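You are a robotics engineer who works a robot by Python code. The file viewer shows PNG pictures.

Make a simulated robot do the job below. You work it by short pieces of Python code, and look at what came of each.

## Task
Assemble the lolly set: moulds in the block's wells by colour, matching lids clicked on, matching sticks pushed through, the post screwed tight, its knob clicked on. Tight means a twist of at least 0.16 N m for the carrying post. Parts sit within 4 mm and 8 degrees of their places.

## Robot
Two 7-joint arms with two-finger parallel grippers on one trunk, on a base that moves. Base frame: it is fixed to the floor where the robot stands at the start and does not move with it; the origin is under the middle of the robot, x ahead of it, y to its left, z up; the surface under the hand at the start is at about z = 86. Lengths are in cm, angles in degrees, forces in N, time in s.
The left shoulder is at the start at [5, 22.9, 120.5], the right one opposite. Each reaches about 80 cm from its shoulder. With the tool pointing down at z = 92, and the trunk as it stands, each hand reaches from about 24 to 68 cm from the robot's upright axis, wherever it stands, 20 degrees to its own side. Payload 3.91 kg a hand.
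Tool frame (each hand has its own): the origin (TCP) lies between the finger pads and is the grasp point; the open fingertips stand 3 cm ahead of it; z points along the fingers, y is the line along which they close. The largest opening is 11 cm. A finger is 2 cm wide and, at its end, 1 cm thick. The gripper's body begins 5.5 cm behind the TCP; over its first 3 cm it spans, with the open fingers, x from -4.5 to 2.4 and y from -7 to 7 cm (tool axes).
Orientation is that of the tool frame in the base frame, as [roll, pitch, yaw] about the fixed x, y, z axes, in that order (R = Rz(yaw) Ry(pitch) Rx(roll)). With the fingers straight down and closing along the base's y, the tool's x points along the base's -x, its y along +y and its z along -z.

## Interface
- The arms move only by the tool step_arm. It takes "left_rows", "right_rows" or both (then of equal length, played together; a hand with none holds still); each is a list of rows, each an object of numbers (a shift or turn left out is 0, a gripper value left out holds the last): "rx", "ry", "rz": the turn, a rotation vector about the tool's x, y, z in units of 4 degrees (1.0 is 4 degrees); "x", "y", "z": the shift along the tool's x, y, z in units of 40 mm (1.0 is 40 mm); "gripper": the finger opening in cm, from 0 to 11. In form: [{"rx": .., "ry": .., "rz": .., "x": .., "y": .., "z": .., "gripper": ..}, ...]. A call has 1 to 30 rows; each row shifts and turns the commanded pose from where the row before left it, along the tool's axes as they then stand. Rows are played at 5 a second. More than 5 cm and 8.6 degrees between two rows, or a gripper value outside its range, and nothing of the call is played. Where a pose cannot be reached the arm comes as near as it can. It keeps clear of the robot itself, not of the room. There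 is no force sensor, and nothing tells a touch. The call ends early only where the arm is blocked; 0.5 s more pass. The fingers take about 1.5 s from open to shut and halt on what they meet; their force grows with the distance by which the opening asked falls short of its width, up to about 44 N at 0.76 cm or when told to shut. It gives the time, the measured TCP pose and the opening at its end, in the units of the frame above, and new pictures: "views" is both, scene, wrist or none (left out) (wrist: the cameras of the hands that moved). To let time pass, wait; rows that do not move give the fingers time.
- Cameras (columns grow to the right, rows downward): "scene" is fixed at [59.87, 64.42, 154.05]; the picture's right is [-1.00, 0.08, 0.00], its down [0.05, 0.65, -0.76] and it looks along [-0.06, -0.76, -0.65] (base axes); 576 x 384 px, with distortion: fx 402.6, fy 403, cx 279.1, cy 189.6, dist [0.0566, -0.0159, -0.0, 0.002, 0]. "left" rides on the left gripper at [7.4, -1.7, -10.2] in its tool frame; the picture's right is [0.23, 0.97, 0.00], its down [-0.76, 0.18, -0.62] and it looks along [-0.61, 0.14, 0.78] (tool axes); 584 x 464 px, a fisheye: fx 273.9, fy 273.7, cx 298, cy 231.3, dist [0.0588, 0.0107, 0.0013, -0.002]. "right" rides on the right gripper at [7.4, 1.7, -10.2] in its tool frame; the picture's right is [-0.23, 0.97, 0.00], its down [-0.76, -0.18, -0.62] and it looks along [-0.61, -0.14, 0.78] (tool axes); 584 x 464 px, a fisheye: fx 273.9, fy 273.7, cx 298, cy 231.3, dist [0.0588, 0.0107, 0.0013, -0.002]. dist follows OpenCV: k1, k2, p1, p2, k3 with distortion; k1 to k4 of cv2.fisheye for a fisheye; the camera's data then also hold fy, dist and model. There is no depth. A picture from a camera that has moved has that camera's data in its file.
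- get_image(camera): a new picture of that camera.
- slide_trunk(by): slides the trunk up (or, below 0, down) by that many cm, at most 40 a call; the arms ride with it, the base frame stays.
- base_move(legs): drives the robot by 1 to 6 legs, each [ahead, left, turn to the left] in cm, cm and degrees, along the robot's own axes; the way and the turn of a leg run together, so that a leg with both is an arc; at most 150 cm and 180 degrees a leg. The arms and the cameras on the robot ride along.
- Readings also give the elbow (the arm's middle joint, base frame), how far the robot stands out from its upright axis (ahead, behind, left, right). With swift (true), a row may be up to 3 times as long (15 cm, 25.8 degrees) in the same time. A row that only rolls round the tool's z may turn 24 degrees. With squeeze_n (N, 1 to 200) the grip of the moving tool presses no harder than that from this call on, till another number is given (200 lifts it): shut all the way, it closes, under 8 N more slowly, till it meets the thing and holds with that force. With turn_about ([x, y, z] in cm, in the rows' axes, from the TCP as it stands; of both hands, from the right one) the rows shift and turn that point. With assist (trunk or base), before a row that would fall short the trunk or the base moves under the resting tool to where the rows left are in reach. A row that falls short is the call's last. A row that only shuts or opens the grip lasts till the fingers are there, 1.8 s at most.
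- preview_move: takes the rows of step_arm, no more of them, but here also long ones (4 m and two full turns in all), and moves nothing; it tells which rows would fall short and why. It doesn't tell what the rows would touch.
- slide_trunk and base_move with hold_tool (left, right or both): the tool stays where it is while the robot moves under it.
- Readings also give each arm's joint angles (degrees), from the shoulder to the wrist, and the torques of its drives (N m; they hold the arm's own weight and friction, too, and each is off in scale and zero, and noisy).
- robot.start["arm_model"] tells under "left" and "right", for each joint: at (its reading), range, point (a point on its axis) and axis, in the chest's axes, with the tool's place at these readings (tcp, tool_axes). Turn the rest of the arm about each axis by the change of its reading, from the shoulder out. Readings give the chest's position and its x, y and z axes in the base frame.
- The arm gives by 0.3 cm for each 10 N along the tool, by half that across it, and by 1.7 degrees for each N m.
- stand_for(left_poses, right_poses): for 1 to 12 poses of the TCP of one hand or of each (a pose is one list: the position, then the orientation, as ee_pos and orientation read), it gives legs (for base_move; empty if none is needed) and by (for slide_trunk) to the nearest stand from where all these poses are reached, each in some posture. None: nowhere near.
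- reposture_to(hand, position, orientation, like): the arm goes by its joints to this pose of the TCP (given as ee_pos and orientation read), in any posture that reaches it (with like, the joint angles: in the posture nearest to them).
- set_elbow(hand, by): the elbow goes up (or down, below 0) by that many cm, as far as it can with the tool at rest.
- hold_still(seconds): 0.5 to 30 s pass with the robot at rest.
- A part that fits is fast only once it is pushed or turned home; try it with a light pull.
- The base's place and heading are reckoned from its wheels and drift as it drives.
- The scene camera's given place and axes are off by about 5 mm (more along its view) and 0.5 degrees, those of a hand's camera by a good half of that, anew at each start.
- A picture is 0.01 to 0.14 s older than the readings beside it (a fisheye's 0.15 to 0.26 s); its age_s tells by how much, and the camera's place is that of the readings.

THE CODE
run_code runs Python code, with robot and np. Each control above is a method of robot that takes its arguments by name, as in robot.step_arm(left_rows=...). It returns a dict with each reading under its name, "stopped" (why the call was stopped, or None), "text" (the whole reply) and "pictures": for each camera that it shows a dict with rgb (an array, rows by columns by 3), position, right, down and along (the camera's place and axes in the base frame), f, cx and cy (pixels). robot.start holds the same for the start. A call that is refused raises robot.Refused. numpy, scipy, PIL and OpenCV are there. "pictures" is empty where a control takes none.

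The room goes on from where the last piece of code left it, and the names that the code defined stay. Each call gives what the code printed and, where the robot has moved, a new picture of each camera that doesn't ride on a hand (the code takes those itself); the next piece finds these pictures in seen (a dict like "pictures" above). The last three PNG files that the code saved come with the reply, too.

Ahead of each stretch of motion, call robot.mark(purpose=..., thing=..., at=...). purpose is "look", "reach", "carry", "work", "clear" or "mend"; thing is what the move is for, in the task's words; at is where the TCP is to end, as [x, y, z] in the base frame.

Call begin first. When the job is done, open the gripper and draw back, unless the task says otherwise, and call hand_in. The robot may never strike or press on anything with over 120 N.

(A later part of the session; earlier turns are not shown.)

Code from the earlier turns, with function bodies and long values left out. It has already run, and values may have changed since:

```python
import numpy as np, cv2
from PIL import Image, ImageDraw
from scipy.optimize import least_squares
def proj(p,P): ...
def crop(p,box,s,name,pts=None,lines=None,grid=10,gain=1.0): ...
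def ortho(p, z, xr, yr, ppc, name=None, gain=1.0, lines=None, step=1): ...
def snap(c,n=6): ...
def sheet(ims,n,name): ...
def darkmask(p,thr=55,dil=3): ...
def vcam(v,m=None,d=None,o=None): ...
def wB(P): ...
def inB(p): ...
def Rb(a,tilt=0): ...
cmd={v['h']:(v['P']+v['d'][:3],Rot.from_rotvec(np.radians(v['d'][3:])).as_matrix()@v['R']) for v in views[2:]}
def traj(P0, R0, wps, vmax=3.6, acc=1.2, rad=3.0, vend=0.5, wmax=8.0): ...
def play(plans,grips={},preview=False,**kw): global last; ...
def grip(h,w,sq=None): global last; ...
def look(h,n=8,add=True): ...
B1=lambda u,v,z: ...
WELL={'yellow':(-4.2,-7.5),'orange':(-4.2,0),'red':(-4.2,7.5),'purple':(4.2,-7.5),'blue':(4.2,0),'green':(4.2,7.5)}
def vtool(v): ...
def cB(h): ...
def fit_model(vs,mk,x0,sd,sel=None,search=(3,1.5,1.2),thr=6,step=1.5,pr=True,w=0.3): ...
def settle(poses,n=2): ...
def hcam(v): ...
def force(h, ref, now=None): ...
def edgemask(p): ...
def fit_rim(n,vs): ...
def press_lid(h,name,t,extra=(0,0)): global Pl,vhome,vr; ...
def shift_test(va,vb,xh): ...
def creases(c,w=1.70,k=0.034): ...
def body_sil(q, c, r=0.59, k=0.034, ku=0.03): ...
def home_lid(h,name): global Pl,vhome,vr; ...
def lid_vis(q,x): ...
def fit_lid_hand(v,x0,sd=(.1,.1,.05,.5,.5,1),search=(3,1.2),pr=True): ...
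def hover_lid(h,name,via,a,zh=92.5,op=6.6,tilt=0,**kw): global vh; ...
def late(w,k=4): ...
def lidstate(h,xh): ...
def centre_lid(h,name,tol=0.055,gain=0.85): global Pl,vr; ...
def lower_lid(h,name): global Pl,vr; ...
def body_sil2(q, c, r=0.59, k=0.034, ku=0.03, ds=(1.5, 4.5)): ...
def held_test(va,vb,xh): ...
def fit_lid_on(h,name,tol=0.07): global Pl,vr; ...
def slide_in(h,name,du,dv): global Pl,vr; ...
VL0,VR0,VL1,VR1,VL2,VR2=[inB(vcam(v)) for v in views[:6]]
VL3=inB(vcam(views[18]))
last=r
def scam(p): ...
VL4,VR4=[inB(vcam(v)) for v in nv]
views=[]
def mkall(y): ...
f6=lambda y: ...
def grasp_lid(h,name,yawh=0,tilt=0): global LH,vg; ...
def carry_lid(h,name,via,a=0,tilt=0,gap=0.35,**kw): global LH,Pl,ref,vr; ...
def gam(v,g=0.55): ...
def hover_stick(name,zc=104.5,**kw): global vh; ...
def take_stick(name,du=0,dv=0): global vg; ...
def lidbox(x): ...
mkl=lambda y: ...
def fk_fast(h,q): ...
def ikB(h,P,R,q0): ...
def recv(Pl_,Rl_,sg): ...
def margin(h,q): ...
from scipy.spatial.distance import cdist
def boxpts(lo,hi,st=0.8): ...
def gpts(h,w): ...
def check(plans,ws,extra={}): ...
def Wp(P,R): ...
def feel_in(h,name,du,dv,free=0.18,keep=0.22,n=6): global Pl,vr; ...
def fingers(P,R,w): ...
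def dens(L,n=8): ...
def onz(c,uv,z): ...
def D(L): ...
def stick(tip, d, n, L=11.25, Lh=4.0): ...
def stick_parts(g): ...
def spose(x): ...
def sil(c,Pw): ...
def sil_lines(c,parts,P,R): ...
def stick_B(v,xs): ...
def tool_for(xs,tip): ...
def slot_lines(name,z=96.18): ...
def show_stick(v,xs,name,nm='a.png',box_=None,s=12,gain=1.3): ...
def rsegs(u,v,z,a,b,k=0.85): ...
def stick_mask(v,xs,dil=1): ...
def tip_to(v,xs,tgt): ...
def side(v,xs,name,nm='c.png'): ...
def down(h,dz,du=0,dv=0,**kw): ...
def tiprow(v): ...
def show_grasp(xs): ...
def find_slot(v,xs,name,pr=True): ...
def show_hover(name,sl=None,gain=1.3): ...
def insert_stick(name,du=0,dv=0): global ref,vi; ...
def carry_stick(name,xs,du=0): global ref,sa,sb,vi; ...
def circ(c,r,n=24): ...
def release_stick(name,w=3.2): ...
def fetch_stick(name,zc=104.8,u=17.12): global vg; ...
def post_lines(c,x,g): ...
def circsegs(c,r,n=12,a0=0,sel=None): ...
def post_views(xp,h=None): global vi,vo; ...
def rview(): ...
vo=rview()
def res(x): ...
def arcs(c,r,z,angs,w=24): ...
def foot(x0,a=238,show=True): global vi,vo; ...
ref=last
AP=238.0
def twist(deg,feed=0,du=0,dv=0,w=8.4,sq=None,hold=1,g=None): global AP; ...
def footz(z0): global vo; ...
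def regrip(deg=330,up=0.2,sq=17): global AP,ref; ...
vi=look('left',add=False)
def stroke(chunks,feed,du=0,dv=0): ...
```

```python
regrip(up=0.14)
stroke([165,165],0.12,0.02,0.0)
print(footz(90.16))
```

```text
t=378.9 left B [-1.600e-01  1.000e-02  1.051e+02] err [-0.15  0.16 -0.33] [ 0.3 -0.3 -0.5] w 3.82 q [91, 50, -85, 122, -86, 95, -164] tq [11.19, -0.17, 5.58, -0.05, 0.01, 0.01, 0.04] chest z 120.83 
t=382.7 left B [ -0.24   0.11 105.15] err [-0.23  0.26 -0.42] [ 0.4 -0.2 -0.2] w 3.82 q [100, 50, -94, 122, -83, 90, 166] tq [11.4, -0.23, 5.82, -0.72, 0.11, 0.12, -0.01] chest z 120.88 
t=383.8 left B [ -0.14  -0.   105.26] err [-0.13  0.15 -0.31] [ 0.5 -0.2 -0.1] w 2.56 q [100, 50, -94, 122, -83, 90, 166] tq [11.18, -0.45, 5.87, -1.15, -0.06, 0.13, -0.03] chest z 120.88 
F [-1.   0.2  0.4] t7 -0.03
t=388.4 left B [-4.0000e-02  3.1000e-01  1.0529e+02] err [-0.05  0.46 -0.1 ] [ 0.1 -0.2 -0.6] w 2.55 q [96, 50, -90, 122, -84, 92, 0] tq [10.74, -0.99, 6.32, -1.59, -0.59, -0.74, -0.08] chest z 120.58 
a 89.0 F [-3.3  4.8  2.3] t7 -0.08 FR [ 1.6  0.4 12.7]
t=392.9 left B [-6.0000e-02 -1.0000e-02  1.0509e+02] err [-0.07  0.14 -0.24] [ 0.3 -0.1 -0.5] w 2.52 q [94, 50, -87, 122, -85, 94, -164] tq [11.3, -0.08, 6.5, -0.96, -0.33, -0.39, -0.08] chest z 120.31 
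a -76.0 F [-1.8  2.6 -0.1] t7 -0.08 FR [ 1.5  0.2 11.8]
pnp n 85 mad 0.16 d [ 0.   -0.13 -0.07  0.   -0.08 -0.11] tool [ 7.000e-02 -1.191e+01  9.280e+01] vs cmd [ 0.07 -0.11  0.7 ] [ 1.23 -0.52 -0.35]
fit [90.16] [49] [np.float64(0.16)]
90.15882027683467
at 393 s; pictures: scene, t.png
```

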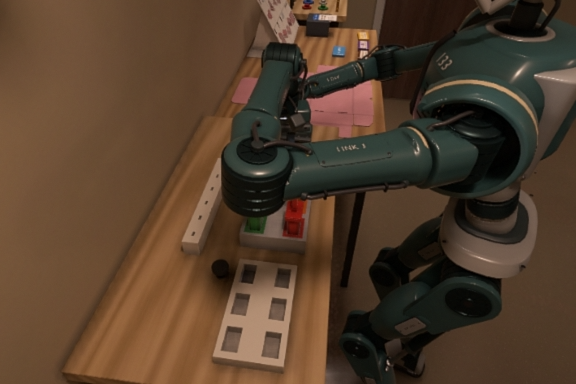

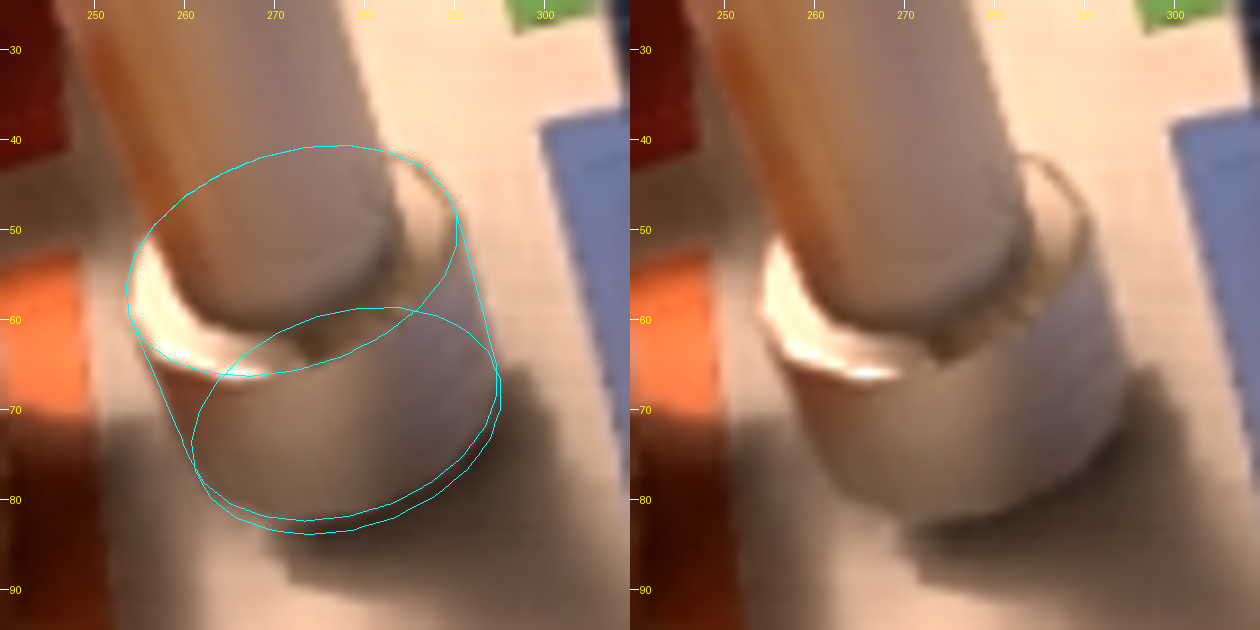

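```python
regrip(up=0.14)
r_=stroke([82.5]*4,0.12,0.03,0.03)
print(r_,footz(90.06))
```

```text
t=393.4 left B [-1.0000e-02 -0.0000e+00  1.0514e+02] err [-0.02  0.15 -0.19] [ 0.2 -0.1 -0.5] w 3.84 q [94, 50, -87, 122, -85, 94, -164] tq [11.43, -1.01, 5.58, -0.76, 0.05, 0.07, 0.01] chest z 120.31 
t=397.2 left B [-6.000e-02  7.000e-02  1.052e+02] err [-0.07  0.22 -0.27] [ 0.2 -0.3 -0.3] w 3.84 q [103, 50, -97, 122, -81, 89, 166] tq [10.69, -0.35, 5.45, -1.04, -0.02, -0.01, -0.02] chest z 120.19 
t=398.1 left B [-1.0000e-01  7.0000e-02  1.0529e+02] err [-0.11  0.22 -0.18] [ 0.2 -0.2 -0.1] w 2.55 q [103, 50, -97, 122, -81, 89, 165] tq [9.81, -1.14, 5.41, -1.48, -0.13, 0.04, -0.06] chest z 120.19 
F [-0.8  0.3  1. ] t7 -0.06
t=400.7 left B [-1.1000e-01  6.0000e-02  1.0525e+02] err [-0.15  0.18 -0.07] [ 0.3 -0.5 -0.6] w 2.54 q [99, 50, -93, 122, -83, 91, 83] tq [8.81, -0.28, 4.58, -0.8, -0.05, 0.17, -0.06] chest z 120.4 
a 171.5 F [ 0.1 -0.8  3.4] t7 -0.06 FR [ 2.6  1.5 11.8]
t=403.2 left B [-7.0000e-02  2.5000e-01  1.0526e+02] err [-0.11  0.37 -0.03] [ 0.3 -0.1 -0.7] w 2.54 q [98, 50, -91, 122, -83, 92, 0] tq [10.35, -0.27, 5.19, -2.0, -0.65, 0.31, -0.06] chest z 119.89 
a 89.0 F [-3.3 -1.2  1.3] t7 -0.06 FR [ 1.6  0.9 11.9]
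t=405.7 left B [-8.0000e-02  2.5000e-01  1.0522e+02] err [-0.12  0.37 -0.04] [ 0.1 -0.4 -0.3] w 2.54 q [96, 50, -88, 122, -84, 94, -82] tq [10.37, -0.72, 5.06, -1.07, -0.17, 0.32, -0.06] chest z 119.75 
a 6.5 F [-0.5 -1.3  0.9] t7 -0.06 FR [ 2.2  0.8 12.4]
t=408.2 left B [5.0000e-02 1.1000e-01 1.0522e+02] err [ 0.01  0.23 -0.01] [ 0.2 -0.1 -0.7] w 2.54 q [96, 50, -87, 122, -83, 95, -164] tq [11.04, 0.02, 5.99, -0.98, -0.27, 0.14, -0.1] chest z 119.35 
a -76.0 F [-0.7 -0.7 -1.7] t7 -0.1 FR [ 0.8  0.5 12.6]
pnp n 88 mad 0.16 d [-0.01 -0.13 -0.05  0.02 -0.16 -0.11] tool [ 5.000e-02 -1.192e+01  9.281e+01] vs cmd [ 0.05 -0.12  0.71] [ 1.28 -0.55 -0.38]
fit [90.07] [45] [np.float64(0.22)]
False 90.06696833489764
at 408 s; pictures: scene, t.png
```

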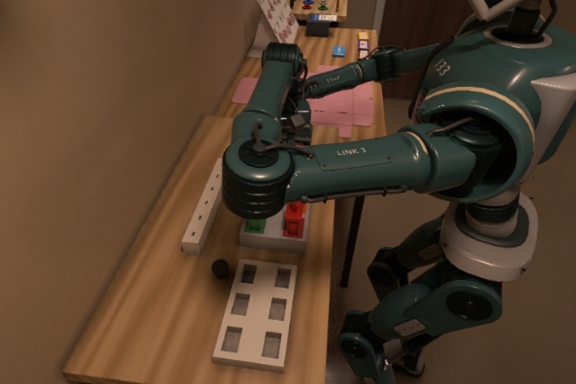

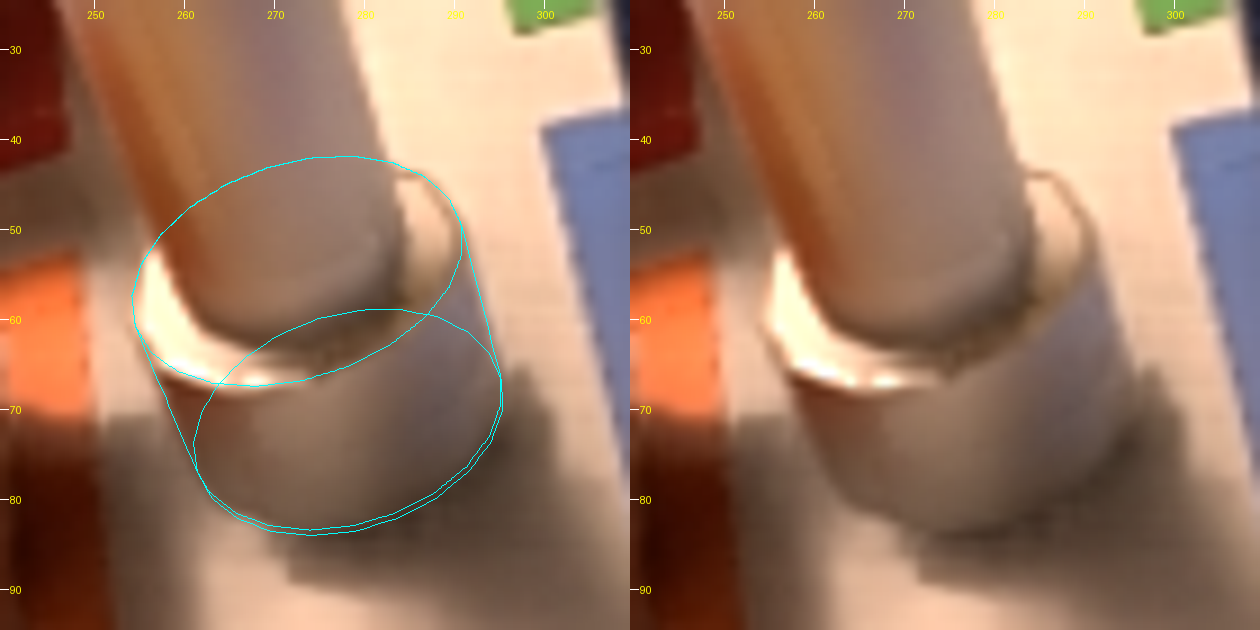

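```python
regrip(300,up=0.14)
T7=[]
for k,d in enumerate([60,42,42,34,34,34,34]):
    twist(d,0.1 if k==0 else 0.01,hold=0);T7.append(last['left_joint torques'][6])
    if T7[-1]<-0.16: break
print(T7,footz(90.0))
vi=look('left',add=False);crop(hcam(vi),(250,100,350,260),6,'a.png',gain=1.8)
```

```text
t=408.7 left B [7.000e-02 1.700e-01 1.051e+02] err [ 0.03  0.29 -0.13] [ 0.1 -0.4 -0.2] w 3.81 q [96, 50, -87, 121, -83, 95, -164] tq [11.44, -0.19, 5.48, -0.72, 0.03, 0.02, 0.02] chest z 119.37 
t=412.3 left B [-2.0000e-02  9.0000e-02  1.0532e+02] err [-0.06  0.21 -0.05] [ 0.3 -0.  -0.3] w 3.81 q [106, 50, -98, 121, -79, 88, 135] tq [11.12, -0.75, 5.57, -1.3, -0.02, 0.06, 0.0] chest z 119.31 
t=413.4 left B [2.0000e-02 5.0000e-02 1.0529e+02] err [-0.02  0.17 -0.08] [ 0.2 -0.1 -0.2] w 2.55 q [106, 50, -98, 121, -79, 88, 135] tq [11.01, -0.72, 5.94, -1.53, -0.24, 0.17, 0.0] chest z 119.31 
F [-0.9 -0.3 -0.8] t7 0.0
t=415.4 left B [-1.0000e-02  2.0000e-02  1.0527e+02] err [-0.05  0.14 -0.  ] [ 0.1 -0.3 -0.4] w 2.55 q [102, 50, -95, 122, -81, 90, 75] tq [9.51, -1.59, 5.27, -0.19, 0.17, 0.17, -0.05] chest z 119.62 
a 164.0 F [ 2.1 -0.2  1.7] t7 -0.05 FR [ 2.   1.3 11.9]
t=416.9 left B [2.0000e-02 1.0000e-02 1.0526e+02] err [-0.02  0.13  0.  ] [ 0.2 -0.1 -0.2] w 2.55 q [102, 50, -94, 122, -81, 91, 33] tq [11.92, 0.22, 6.88, -1.77, -0.33, 0.32, -0.09] chest z 119.32 
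a 122.0 F [-1.4 -1.3 -4.3] t7 -0.09 FR [ 1.7  1.  12.2]
t=418.6 left B [0.0000e+00 2.0000e-02 1.0529e+02] err [-0.04  0.14  0.04] [ 0.2 -0.  -0.1] w 2.56 q [100, 50, -92, 122, -82, 92, -8] tq [12.17, -0.02, 6.55, -1.45, -0.56, -0.13, -0.13] chest z 119.48 
a 80.0 F [-1.9  0.8 -2.4] t7 -0.13 FR [ 0.8 -0.5 11.3]
t=420.1 left B [-1.0000e-02  2.0000e-02  1.0533e+02] err [-0.05  0.14  0.09] [ 0.1 -0.2 -0.3] w 2.56 q [98, 50, -90, 122, -82, 93, -42] tq [11.05, -0.83, 6.28, -1.25, -0.28, 0.05, -0.28] chest z 119.5 
a 46.0 F [-0.7  0.3 -1.4] t7 -0.28 FR [ 2.4  0.8 12.4]
pnp n 76 mad 0.19 d [ 0.   -0.1  -0.09 -0.   -0.11 -0.18] tool [ 4.000e-02 -1.187e+01  9.277e+01] vs cmd [ 0.04 -0.07  0.67] [ 1.27 -0.52 -0.39]
fit [90.02] [34] [np.float64(0.36)]
[-0.05, -0.09, -0.13, -0.28] 90.02151462339343
at 420 s; pictures: scene, t.png, a.png
```

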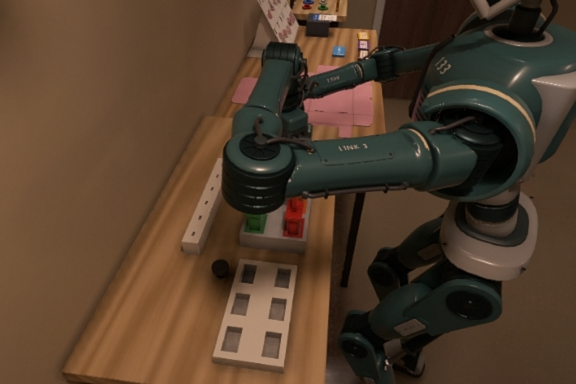

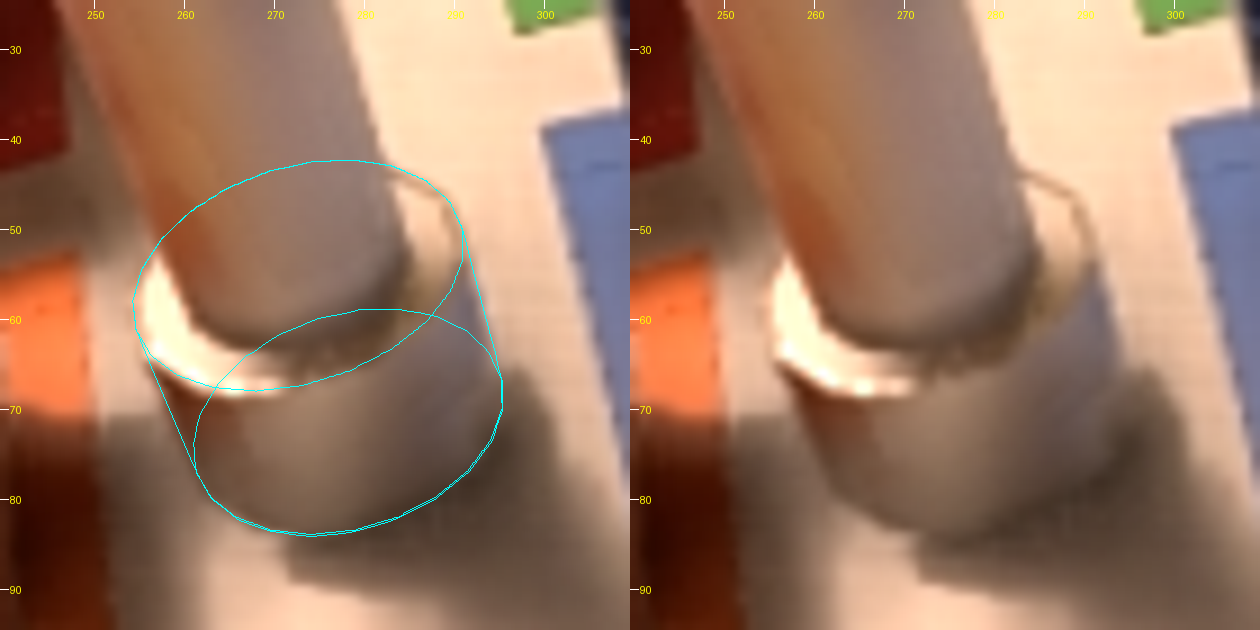

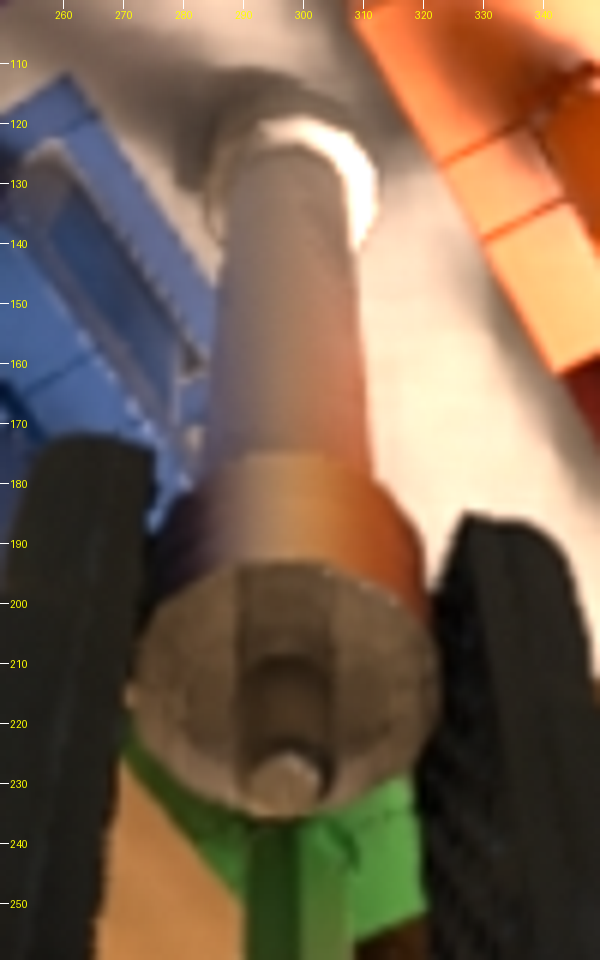

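```python
rs=[robot.get_image(camera='left') for i in range(8)]
print([k for k in rs[0].keys()])
print([r.get('left_joint torques',[None]*7)[6] for r in rs])
vi=look('left',add=False);ch=hcam(vi);P,R=vtool(vi);zt=104.0-P[2]
ims=[ortho(ch,zt,(-1.8,1.8),(-1.8,1.8),150,'im',gain=2.0,lines=[circsegs((-.05,0,zt),1.29,12,15).reshape(-1,3)]),ortho(ch,zt,(-1.8,1.8),(-1.8,1.8),150,'im',gain=2.0)]
sheet(ims,2,'a.png')
```

```text
['stopped', 'text', 'taken', 'pictures']
[None, None, None, None, None, None, None, None]
at 420 s; pictures: a.png
```

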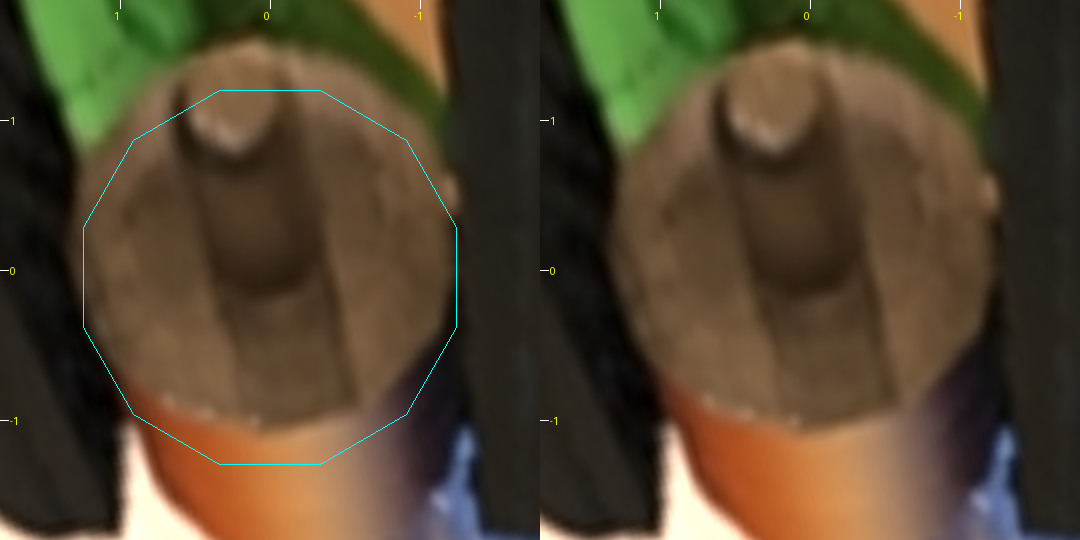

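```python
twist(8,0,w=3,sq=26,hold=1,g=0)
vi2=look('left',add=False);ch=hcam(vi2)
ims=[ims[1],ortho(ch,zt,(-1.8,1.8),(-1.8,1.8),150,'im',gain=2.0)]
sheet(ims,2,'a.png')
print(footz(90.0))
```

```text
t=421.2 left B [-5.0000e-02  0.0000e+00  1.0527e+02] err [-0.09  0.12  0.03] [ 0.3 -0.2  0.2] w 2.5 q [100, 50, -91, 121, -81, 92, -50] tq [10.6, -0.14, 5.41, -1.06, -0.5, -0.18, -0.19] chest z 119.02 
a 38.0 F [-1.5  1.1  1.9] t7 -0.19 FR [ 1.1  1.6 11.3]
pnp n 85 mad 0.2 d [ 0.05 -0.11 -0.05 -0.03 -0.02 -0.05] tool [ 8.000e-02 -1.187e+01  9.281e+01] vs cmd [ 0.08 -0.07  0.71] [ 1.22 -0.46 -0.29]
fit [90.02] [37] [np.float64(0.35)]
90.02419819276093
at 421 s; pictures: scene, a.png, t.png
```

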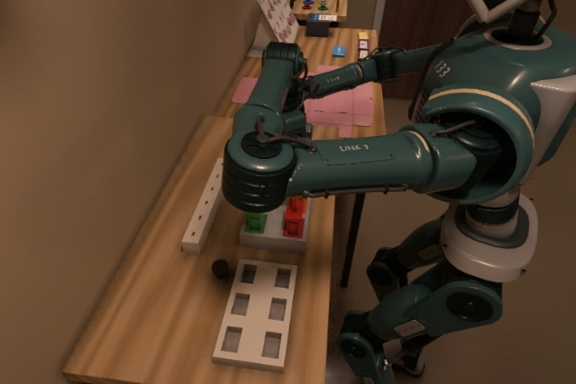

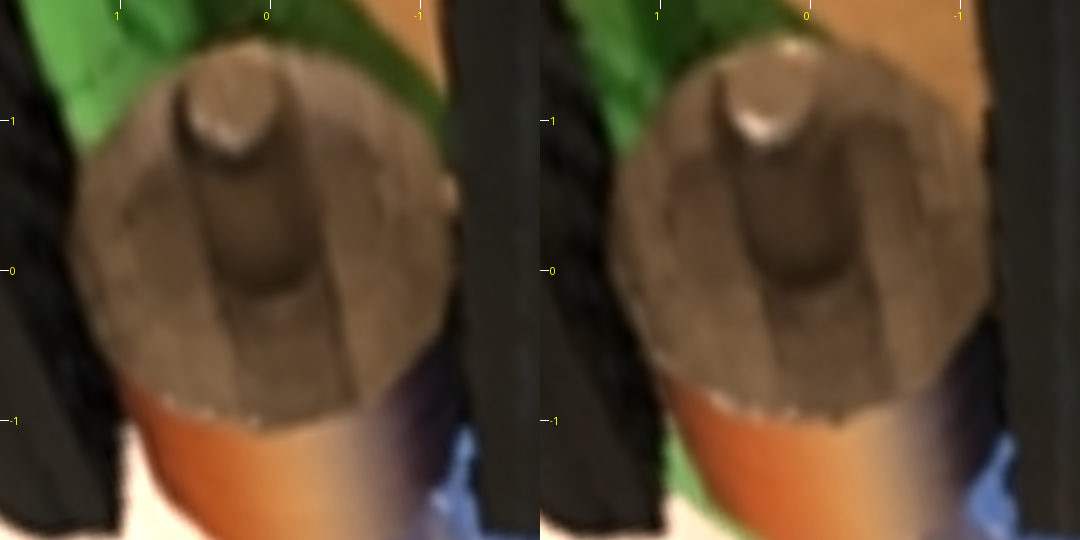

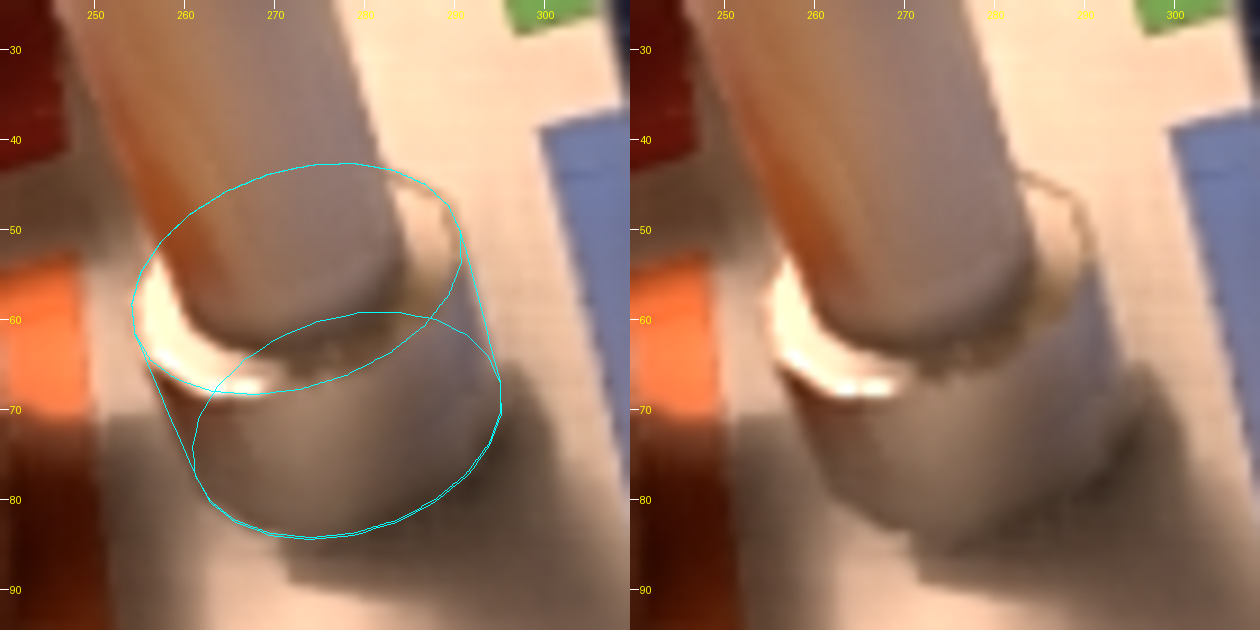

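```python
T7=[]
for k in range(4):
    twist(5,0,w=3.5,hold=0);T7.append(last['left_joint torques'][6])
    if T7[-1]<-0.30: break
vi2=look('left',add=False);ch=hcam(vi2)
ims=[ims[1],ortho(ch,zt,(-1.8,1.8),(-1.8,1.8),150,'im',gain=2.0)]
sheet(ims,2,'a.png')
print(T7,footz(90.0))
```

```text
t=422.1 left B [-1.0000e-02  9.0000e-02  1.0518e+02] err [-0.05  0.21 -0.06] [ 0.3 -0.3  0.3] w 2.51 q [100, 50, -91, 121, -81, 93, -55] tq [10.36, -0.8, 6.09, -2.03, -0.74, -0.33, -0.36] chest z 119.04 
a 33.0 F [-3.3  2.3  1.1] t7 -0.36 FR [ 1.7  1.5 11.1]
pnp n 103 mad 0.15 d [ 0.02 -0.13 -0.05 -0.11 -0.04 -0.01] tool [ 5.000e-02 -1.188e+01  9.282e+01] vs cmd [ 0.05 -0.08  0.72] [ 1.12 -0.53 -0.25]
fit [90.04] [40] [np.float64(0.29)]
[-0.36] 90.04152058127096
at 422 s; pictures: scene, a.png, t.png
```

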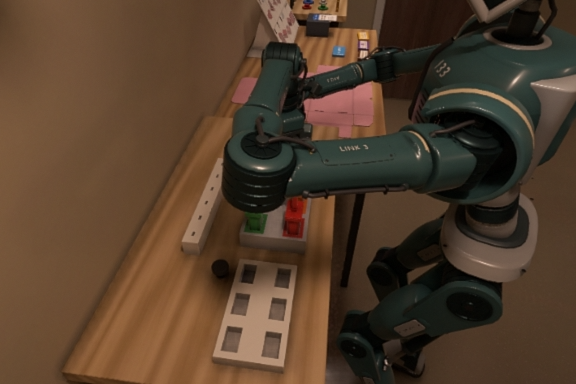

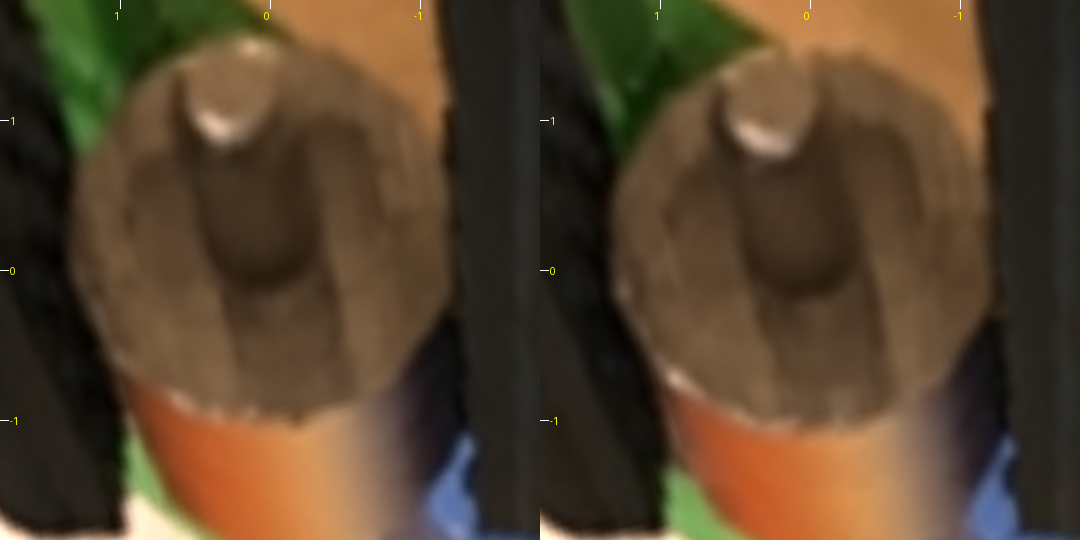

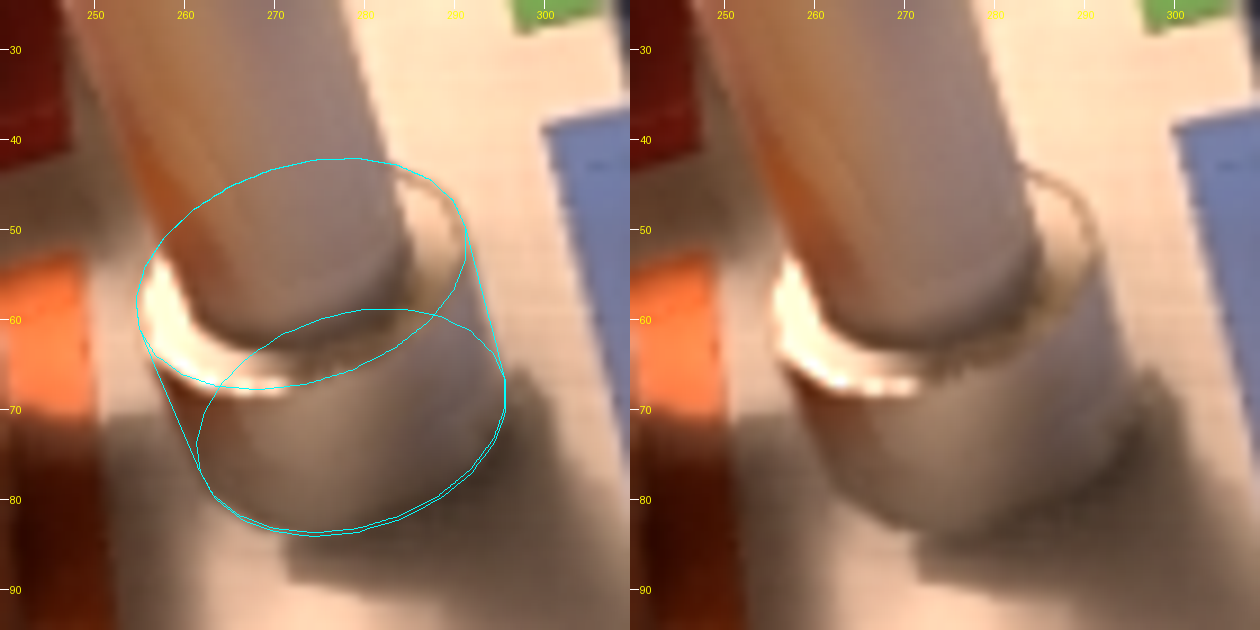

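```python
VS6=scam(snap('scene',12))
kc=np.array([10,18.5,87.3]);cands={'VS6':VS6,'VL1':VL1,'VL2':VL2,'VL3':VL3,'VL4':VL4}
for k,v in enumerate(views):
    try:
        c=inB(vcam(v));px=proj(c,kc[None])[0];d=np.linalg.norm(kc-c['position'])
        if 20<px[0]<564 and 10<px[1]<280 and (kc-c['position'])@c['along']>0 and d<40: cands['v%d'%k]=c
    except Exception as e: pass
ims=[]
for n,c in cands.items():
    px=proj(c,kc[None])[0];d=np.linalg.norm(kc-c['position']);print(n,c['position'].round(1),px.round(),d.round())
    r=int(3.0*c['f']/d)
    if r<px[0]<c['rgb'].shape[1]-r and r<px[1]<c['rgb'].shape[0]-r:
        crop(c,(int(px[0])-r,int(px[1])-r,int(px[0])+r,int(px[1])+r),max(1,int(190/r)),'t.png',gain=2.5);ims.append(Image.open('t.png').copy())
sheet(ims[:12],4,'t.png')
```

```text
VS6 [ -9.6  68.8 153.9] [219. 267.] 86.0
VL1 [-10.9  12.2 130.5] [302. 175.] 48.0
VL2 [-10.8  18.4 110.4] [256. 245.] 31.0
VL3 [ -7.7  27.1 117.6] [249. 197.] 36.0
VL4 [  1.   12.8 117.6] [383.  95.] 32.0
at 422 s; pictures: t.png
```

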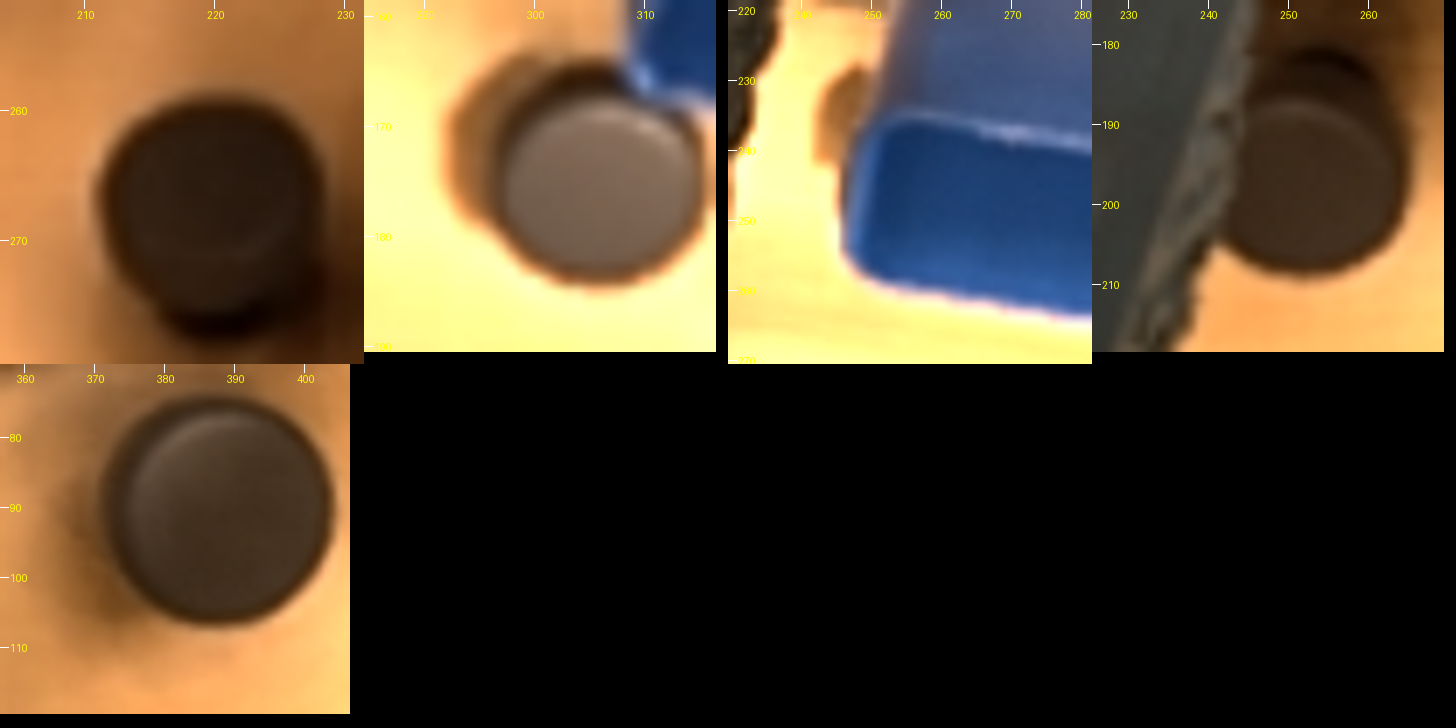

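```python
ob=[(VS6,(219.5,265.5)),(VL1,(306.3,176)),(VL3,(252,197.8)),(VL4,(388.5,91.5))]
s=least_squares(lambda x:np.concatenate([proj(c,x[None])[0]-p for c,p in ob]),[10,18,88.5]);print(s.x.round(2),s.fun.round(1));KN=s.x
KG=[(1.15,86,KN[2]-1.5),(1.78,KN[2]-1.5,KN[2]-0.05)];ims=[]
for c,p in ob:
    d=np.linalg.norm(KN-c['position']);r=int(3.0*c['f']/d)
    crop(c,(int(p[0])-r,int(p[1])-r,int(p[0])+r,int(p[1])+r),max(1,int(250/r)),'t.png',gain=3,lines=post_lines(c,KN,KG));ims.append(Image.open('t.png').copy())
sheet(ims,2,'t.png')
ortho(VL4,88.2,(-2,24),(8,30),36,'a.png',gain=1.4)
```

```text
[ 9.55 19.1  88.29] [-0.   0.6 -0.3  0.2 -0.5  0.2  0.3 -0.2]
at 422 s; pictures: t.png, a.png
```

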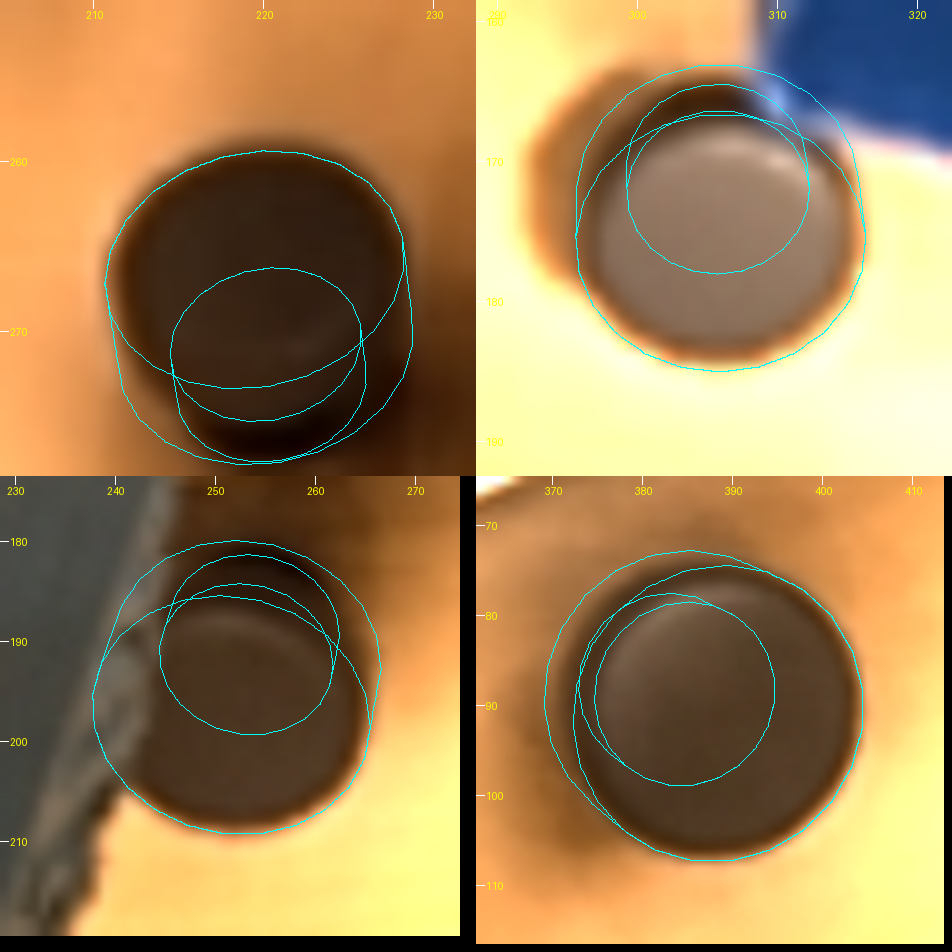

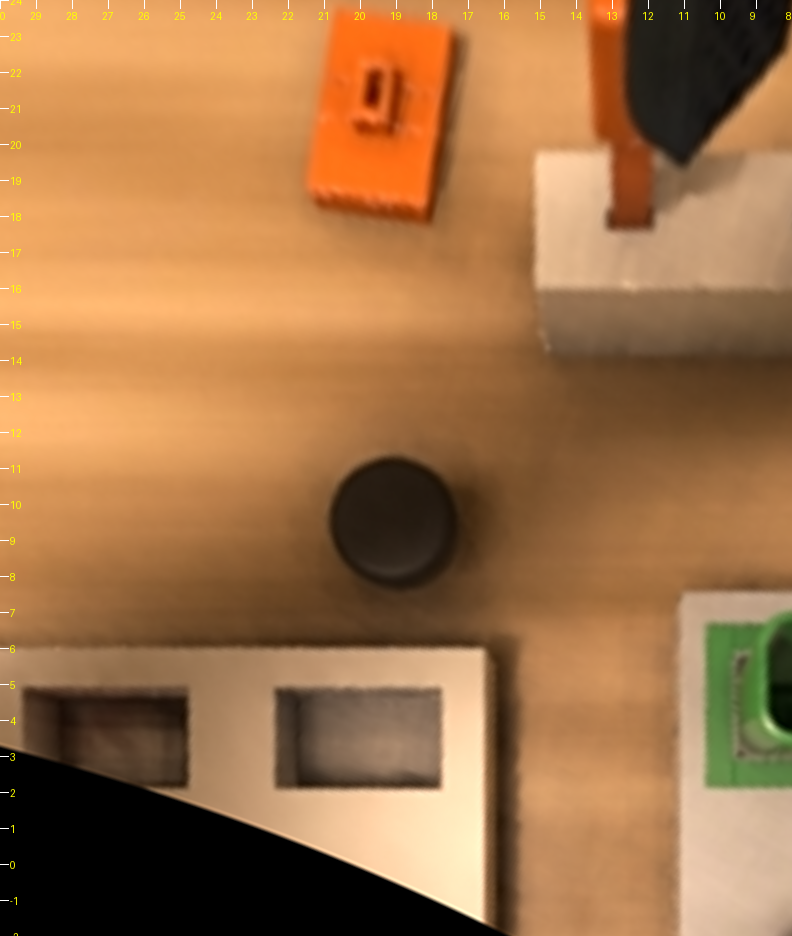

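```python
m=cB('left');mr=cB('right')
def plans_():
    pl_=traj(*cmd['left'],[(B1(m[0],m[1],109.8),None),(B1(8,16,107),Rb(5)),(B1(9.6,19.1,101),Rb(0)),(B1(9.6,19.1,93.0),None)],rad=2.0,vend=0.3,vmax=3.2,acc=1.0)
    pr_=traj(*cmd['right'],[(B1(mr[0],mr[1]-0.6,mr[2]+2.5),None),(B1(0,-19,101),Rb(-90,80))],rad=1.0,vend=0.3,vmax=2.0,acc=0.6)
    return pl_,pr_
pl_,pr_=plans_()
check({'left':pl_,'right':pr_},{'left':5.5,'right':3})
OBS=np.concatenate([boxpts((w[0]-1.75,w[1]-2.65,90),(w[0]+1.75,w[1]+2.65,95.4),.5) for w in WELL.values()]+[boxpts((w[0]-.5,w[1]-1,95),(w[0]+.5,w[1]+1,100.2),.5) for w in WELL.values()])
POSTP=np.concatenate([circ((0,0,z),1.3,13) for z in np.arange(90,104.1,1)]+[circ((0,0,105.2),.45,7)])
def clear_(h,pl,w,O): print(h,[round(float(cdist(wB(gpts(h,w)@R.T+P),O).min()),1) for P,R in pl])
clear_('left',pl_,5.5,OBS);clear_('left',pl_,5.5,POSTP);clear_('right',pr_,3,OBS)
play({'left':settle(pl_),'right':settle(pr_)},preview=True)
```

```text
rows 16 lowest {'left': 90.0, 'right': 89.8} hands apart 8.45
left [3.1, 4.6, 6.2, 6.1, 5.7, 5.3, 4.7, 4.7, 5.5, 6.2, 6.3, 5.8, 5.3, 5.3, 5.0, 4.8]
left [1.3, 1.4, 2.4, 1.8, 3.1, 5.1, 7.6, 10.3, 12.5, 13.5, 13.9, 14.0, 13.4, 13.3, 13.3, 13.3]
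right [0.1, 0.1, 0.1, 0.6, 2.2, 3.9, 5.3, 6.4, 7.1, 7.3]
18 every row is in reach
at 422 s; pictures: scene
```

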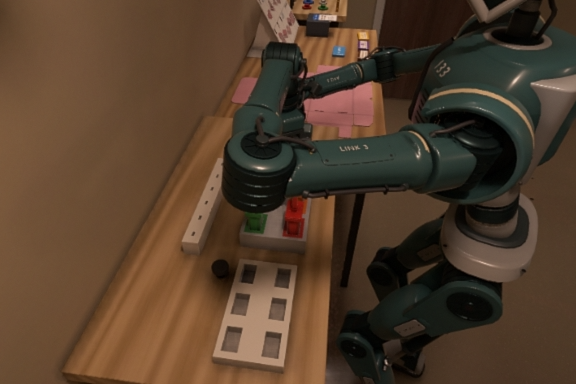

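```python
robot.mark(purpose='clear',thing='carrying post',at=B1(0,0,109.8).round(1).tolist())
grip('left',5.5)
robot.mark(purpose='reach',thing='knob',at=B1(9.55,19.1,90.0).round(1).tolist())
pl_,pr_=plans_()
play({'left':settle(pl_),'right':settle(pr_)},{'right':late(5,7)})
vk=look('left',add=False);c=inB(vcam(vk));P,R=vtool(vk);print(P.round(2))
KG=[(1.15,86,87.4),(1.72,87.4,88.3)]
crop(c,(240,120,360,250),7,'a.png',gain=2.5,lines=post_lines(c,KN,KG));crop(c,(240,120,360,250),7,'b.png',gain=3)
vo=look('right',add=False);Image.fromarray(np.clip(vo['p']['rgb']*1.4,0,255).astype(np.uint8)).resize((1168,928)).save('c.png')
```

```text
t=422.8 left B [ 2.0000e-02 -1.0000e-02  1.0512e+02] err [-0.02  0.11 -0.12] [ 0.2 -0.2 -0.3] w 5.5 q [100, 50, -91, 121, -82, 93, -56] tq [10.58, -0.28, 5.64, -0.82, 0.06, -0.01, -0.07] chest z 119.04 
t=427.1 left B [ 9.54 19.39 93.14] err [-0.06  0.29  0.14] [ 0.2  0.1 -0.2] w 5.5 q [81, 77, -94, 108, -96, 79, -128] tq [7.97, 1.81, 6.08, 0.38, -0.02, 0.0, 0.03] chest z 119.46 
t=427.1 right B [ 6.0000e-02 -1.9040e+01  1.0135e+02] err [ 0.06 -0.04  0.35] [0.3 0.1 0.1] w 4.96 q [51, 30, -57, 83, -47, 70, -80] tq [11.38, 1.15, 6.87, 1.63, 0.59, -0.1, -0.06] chest z 119.46 
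[ 9.55 19.44 93.22]
at 427 s; pictures: scene, a.png, b.png, c.png
```

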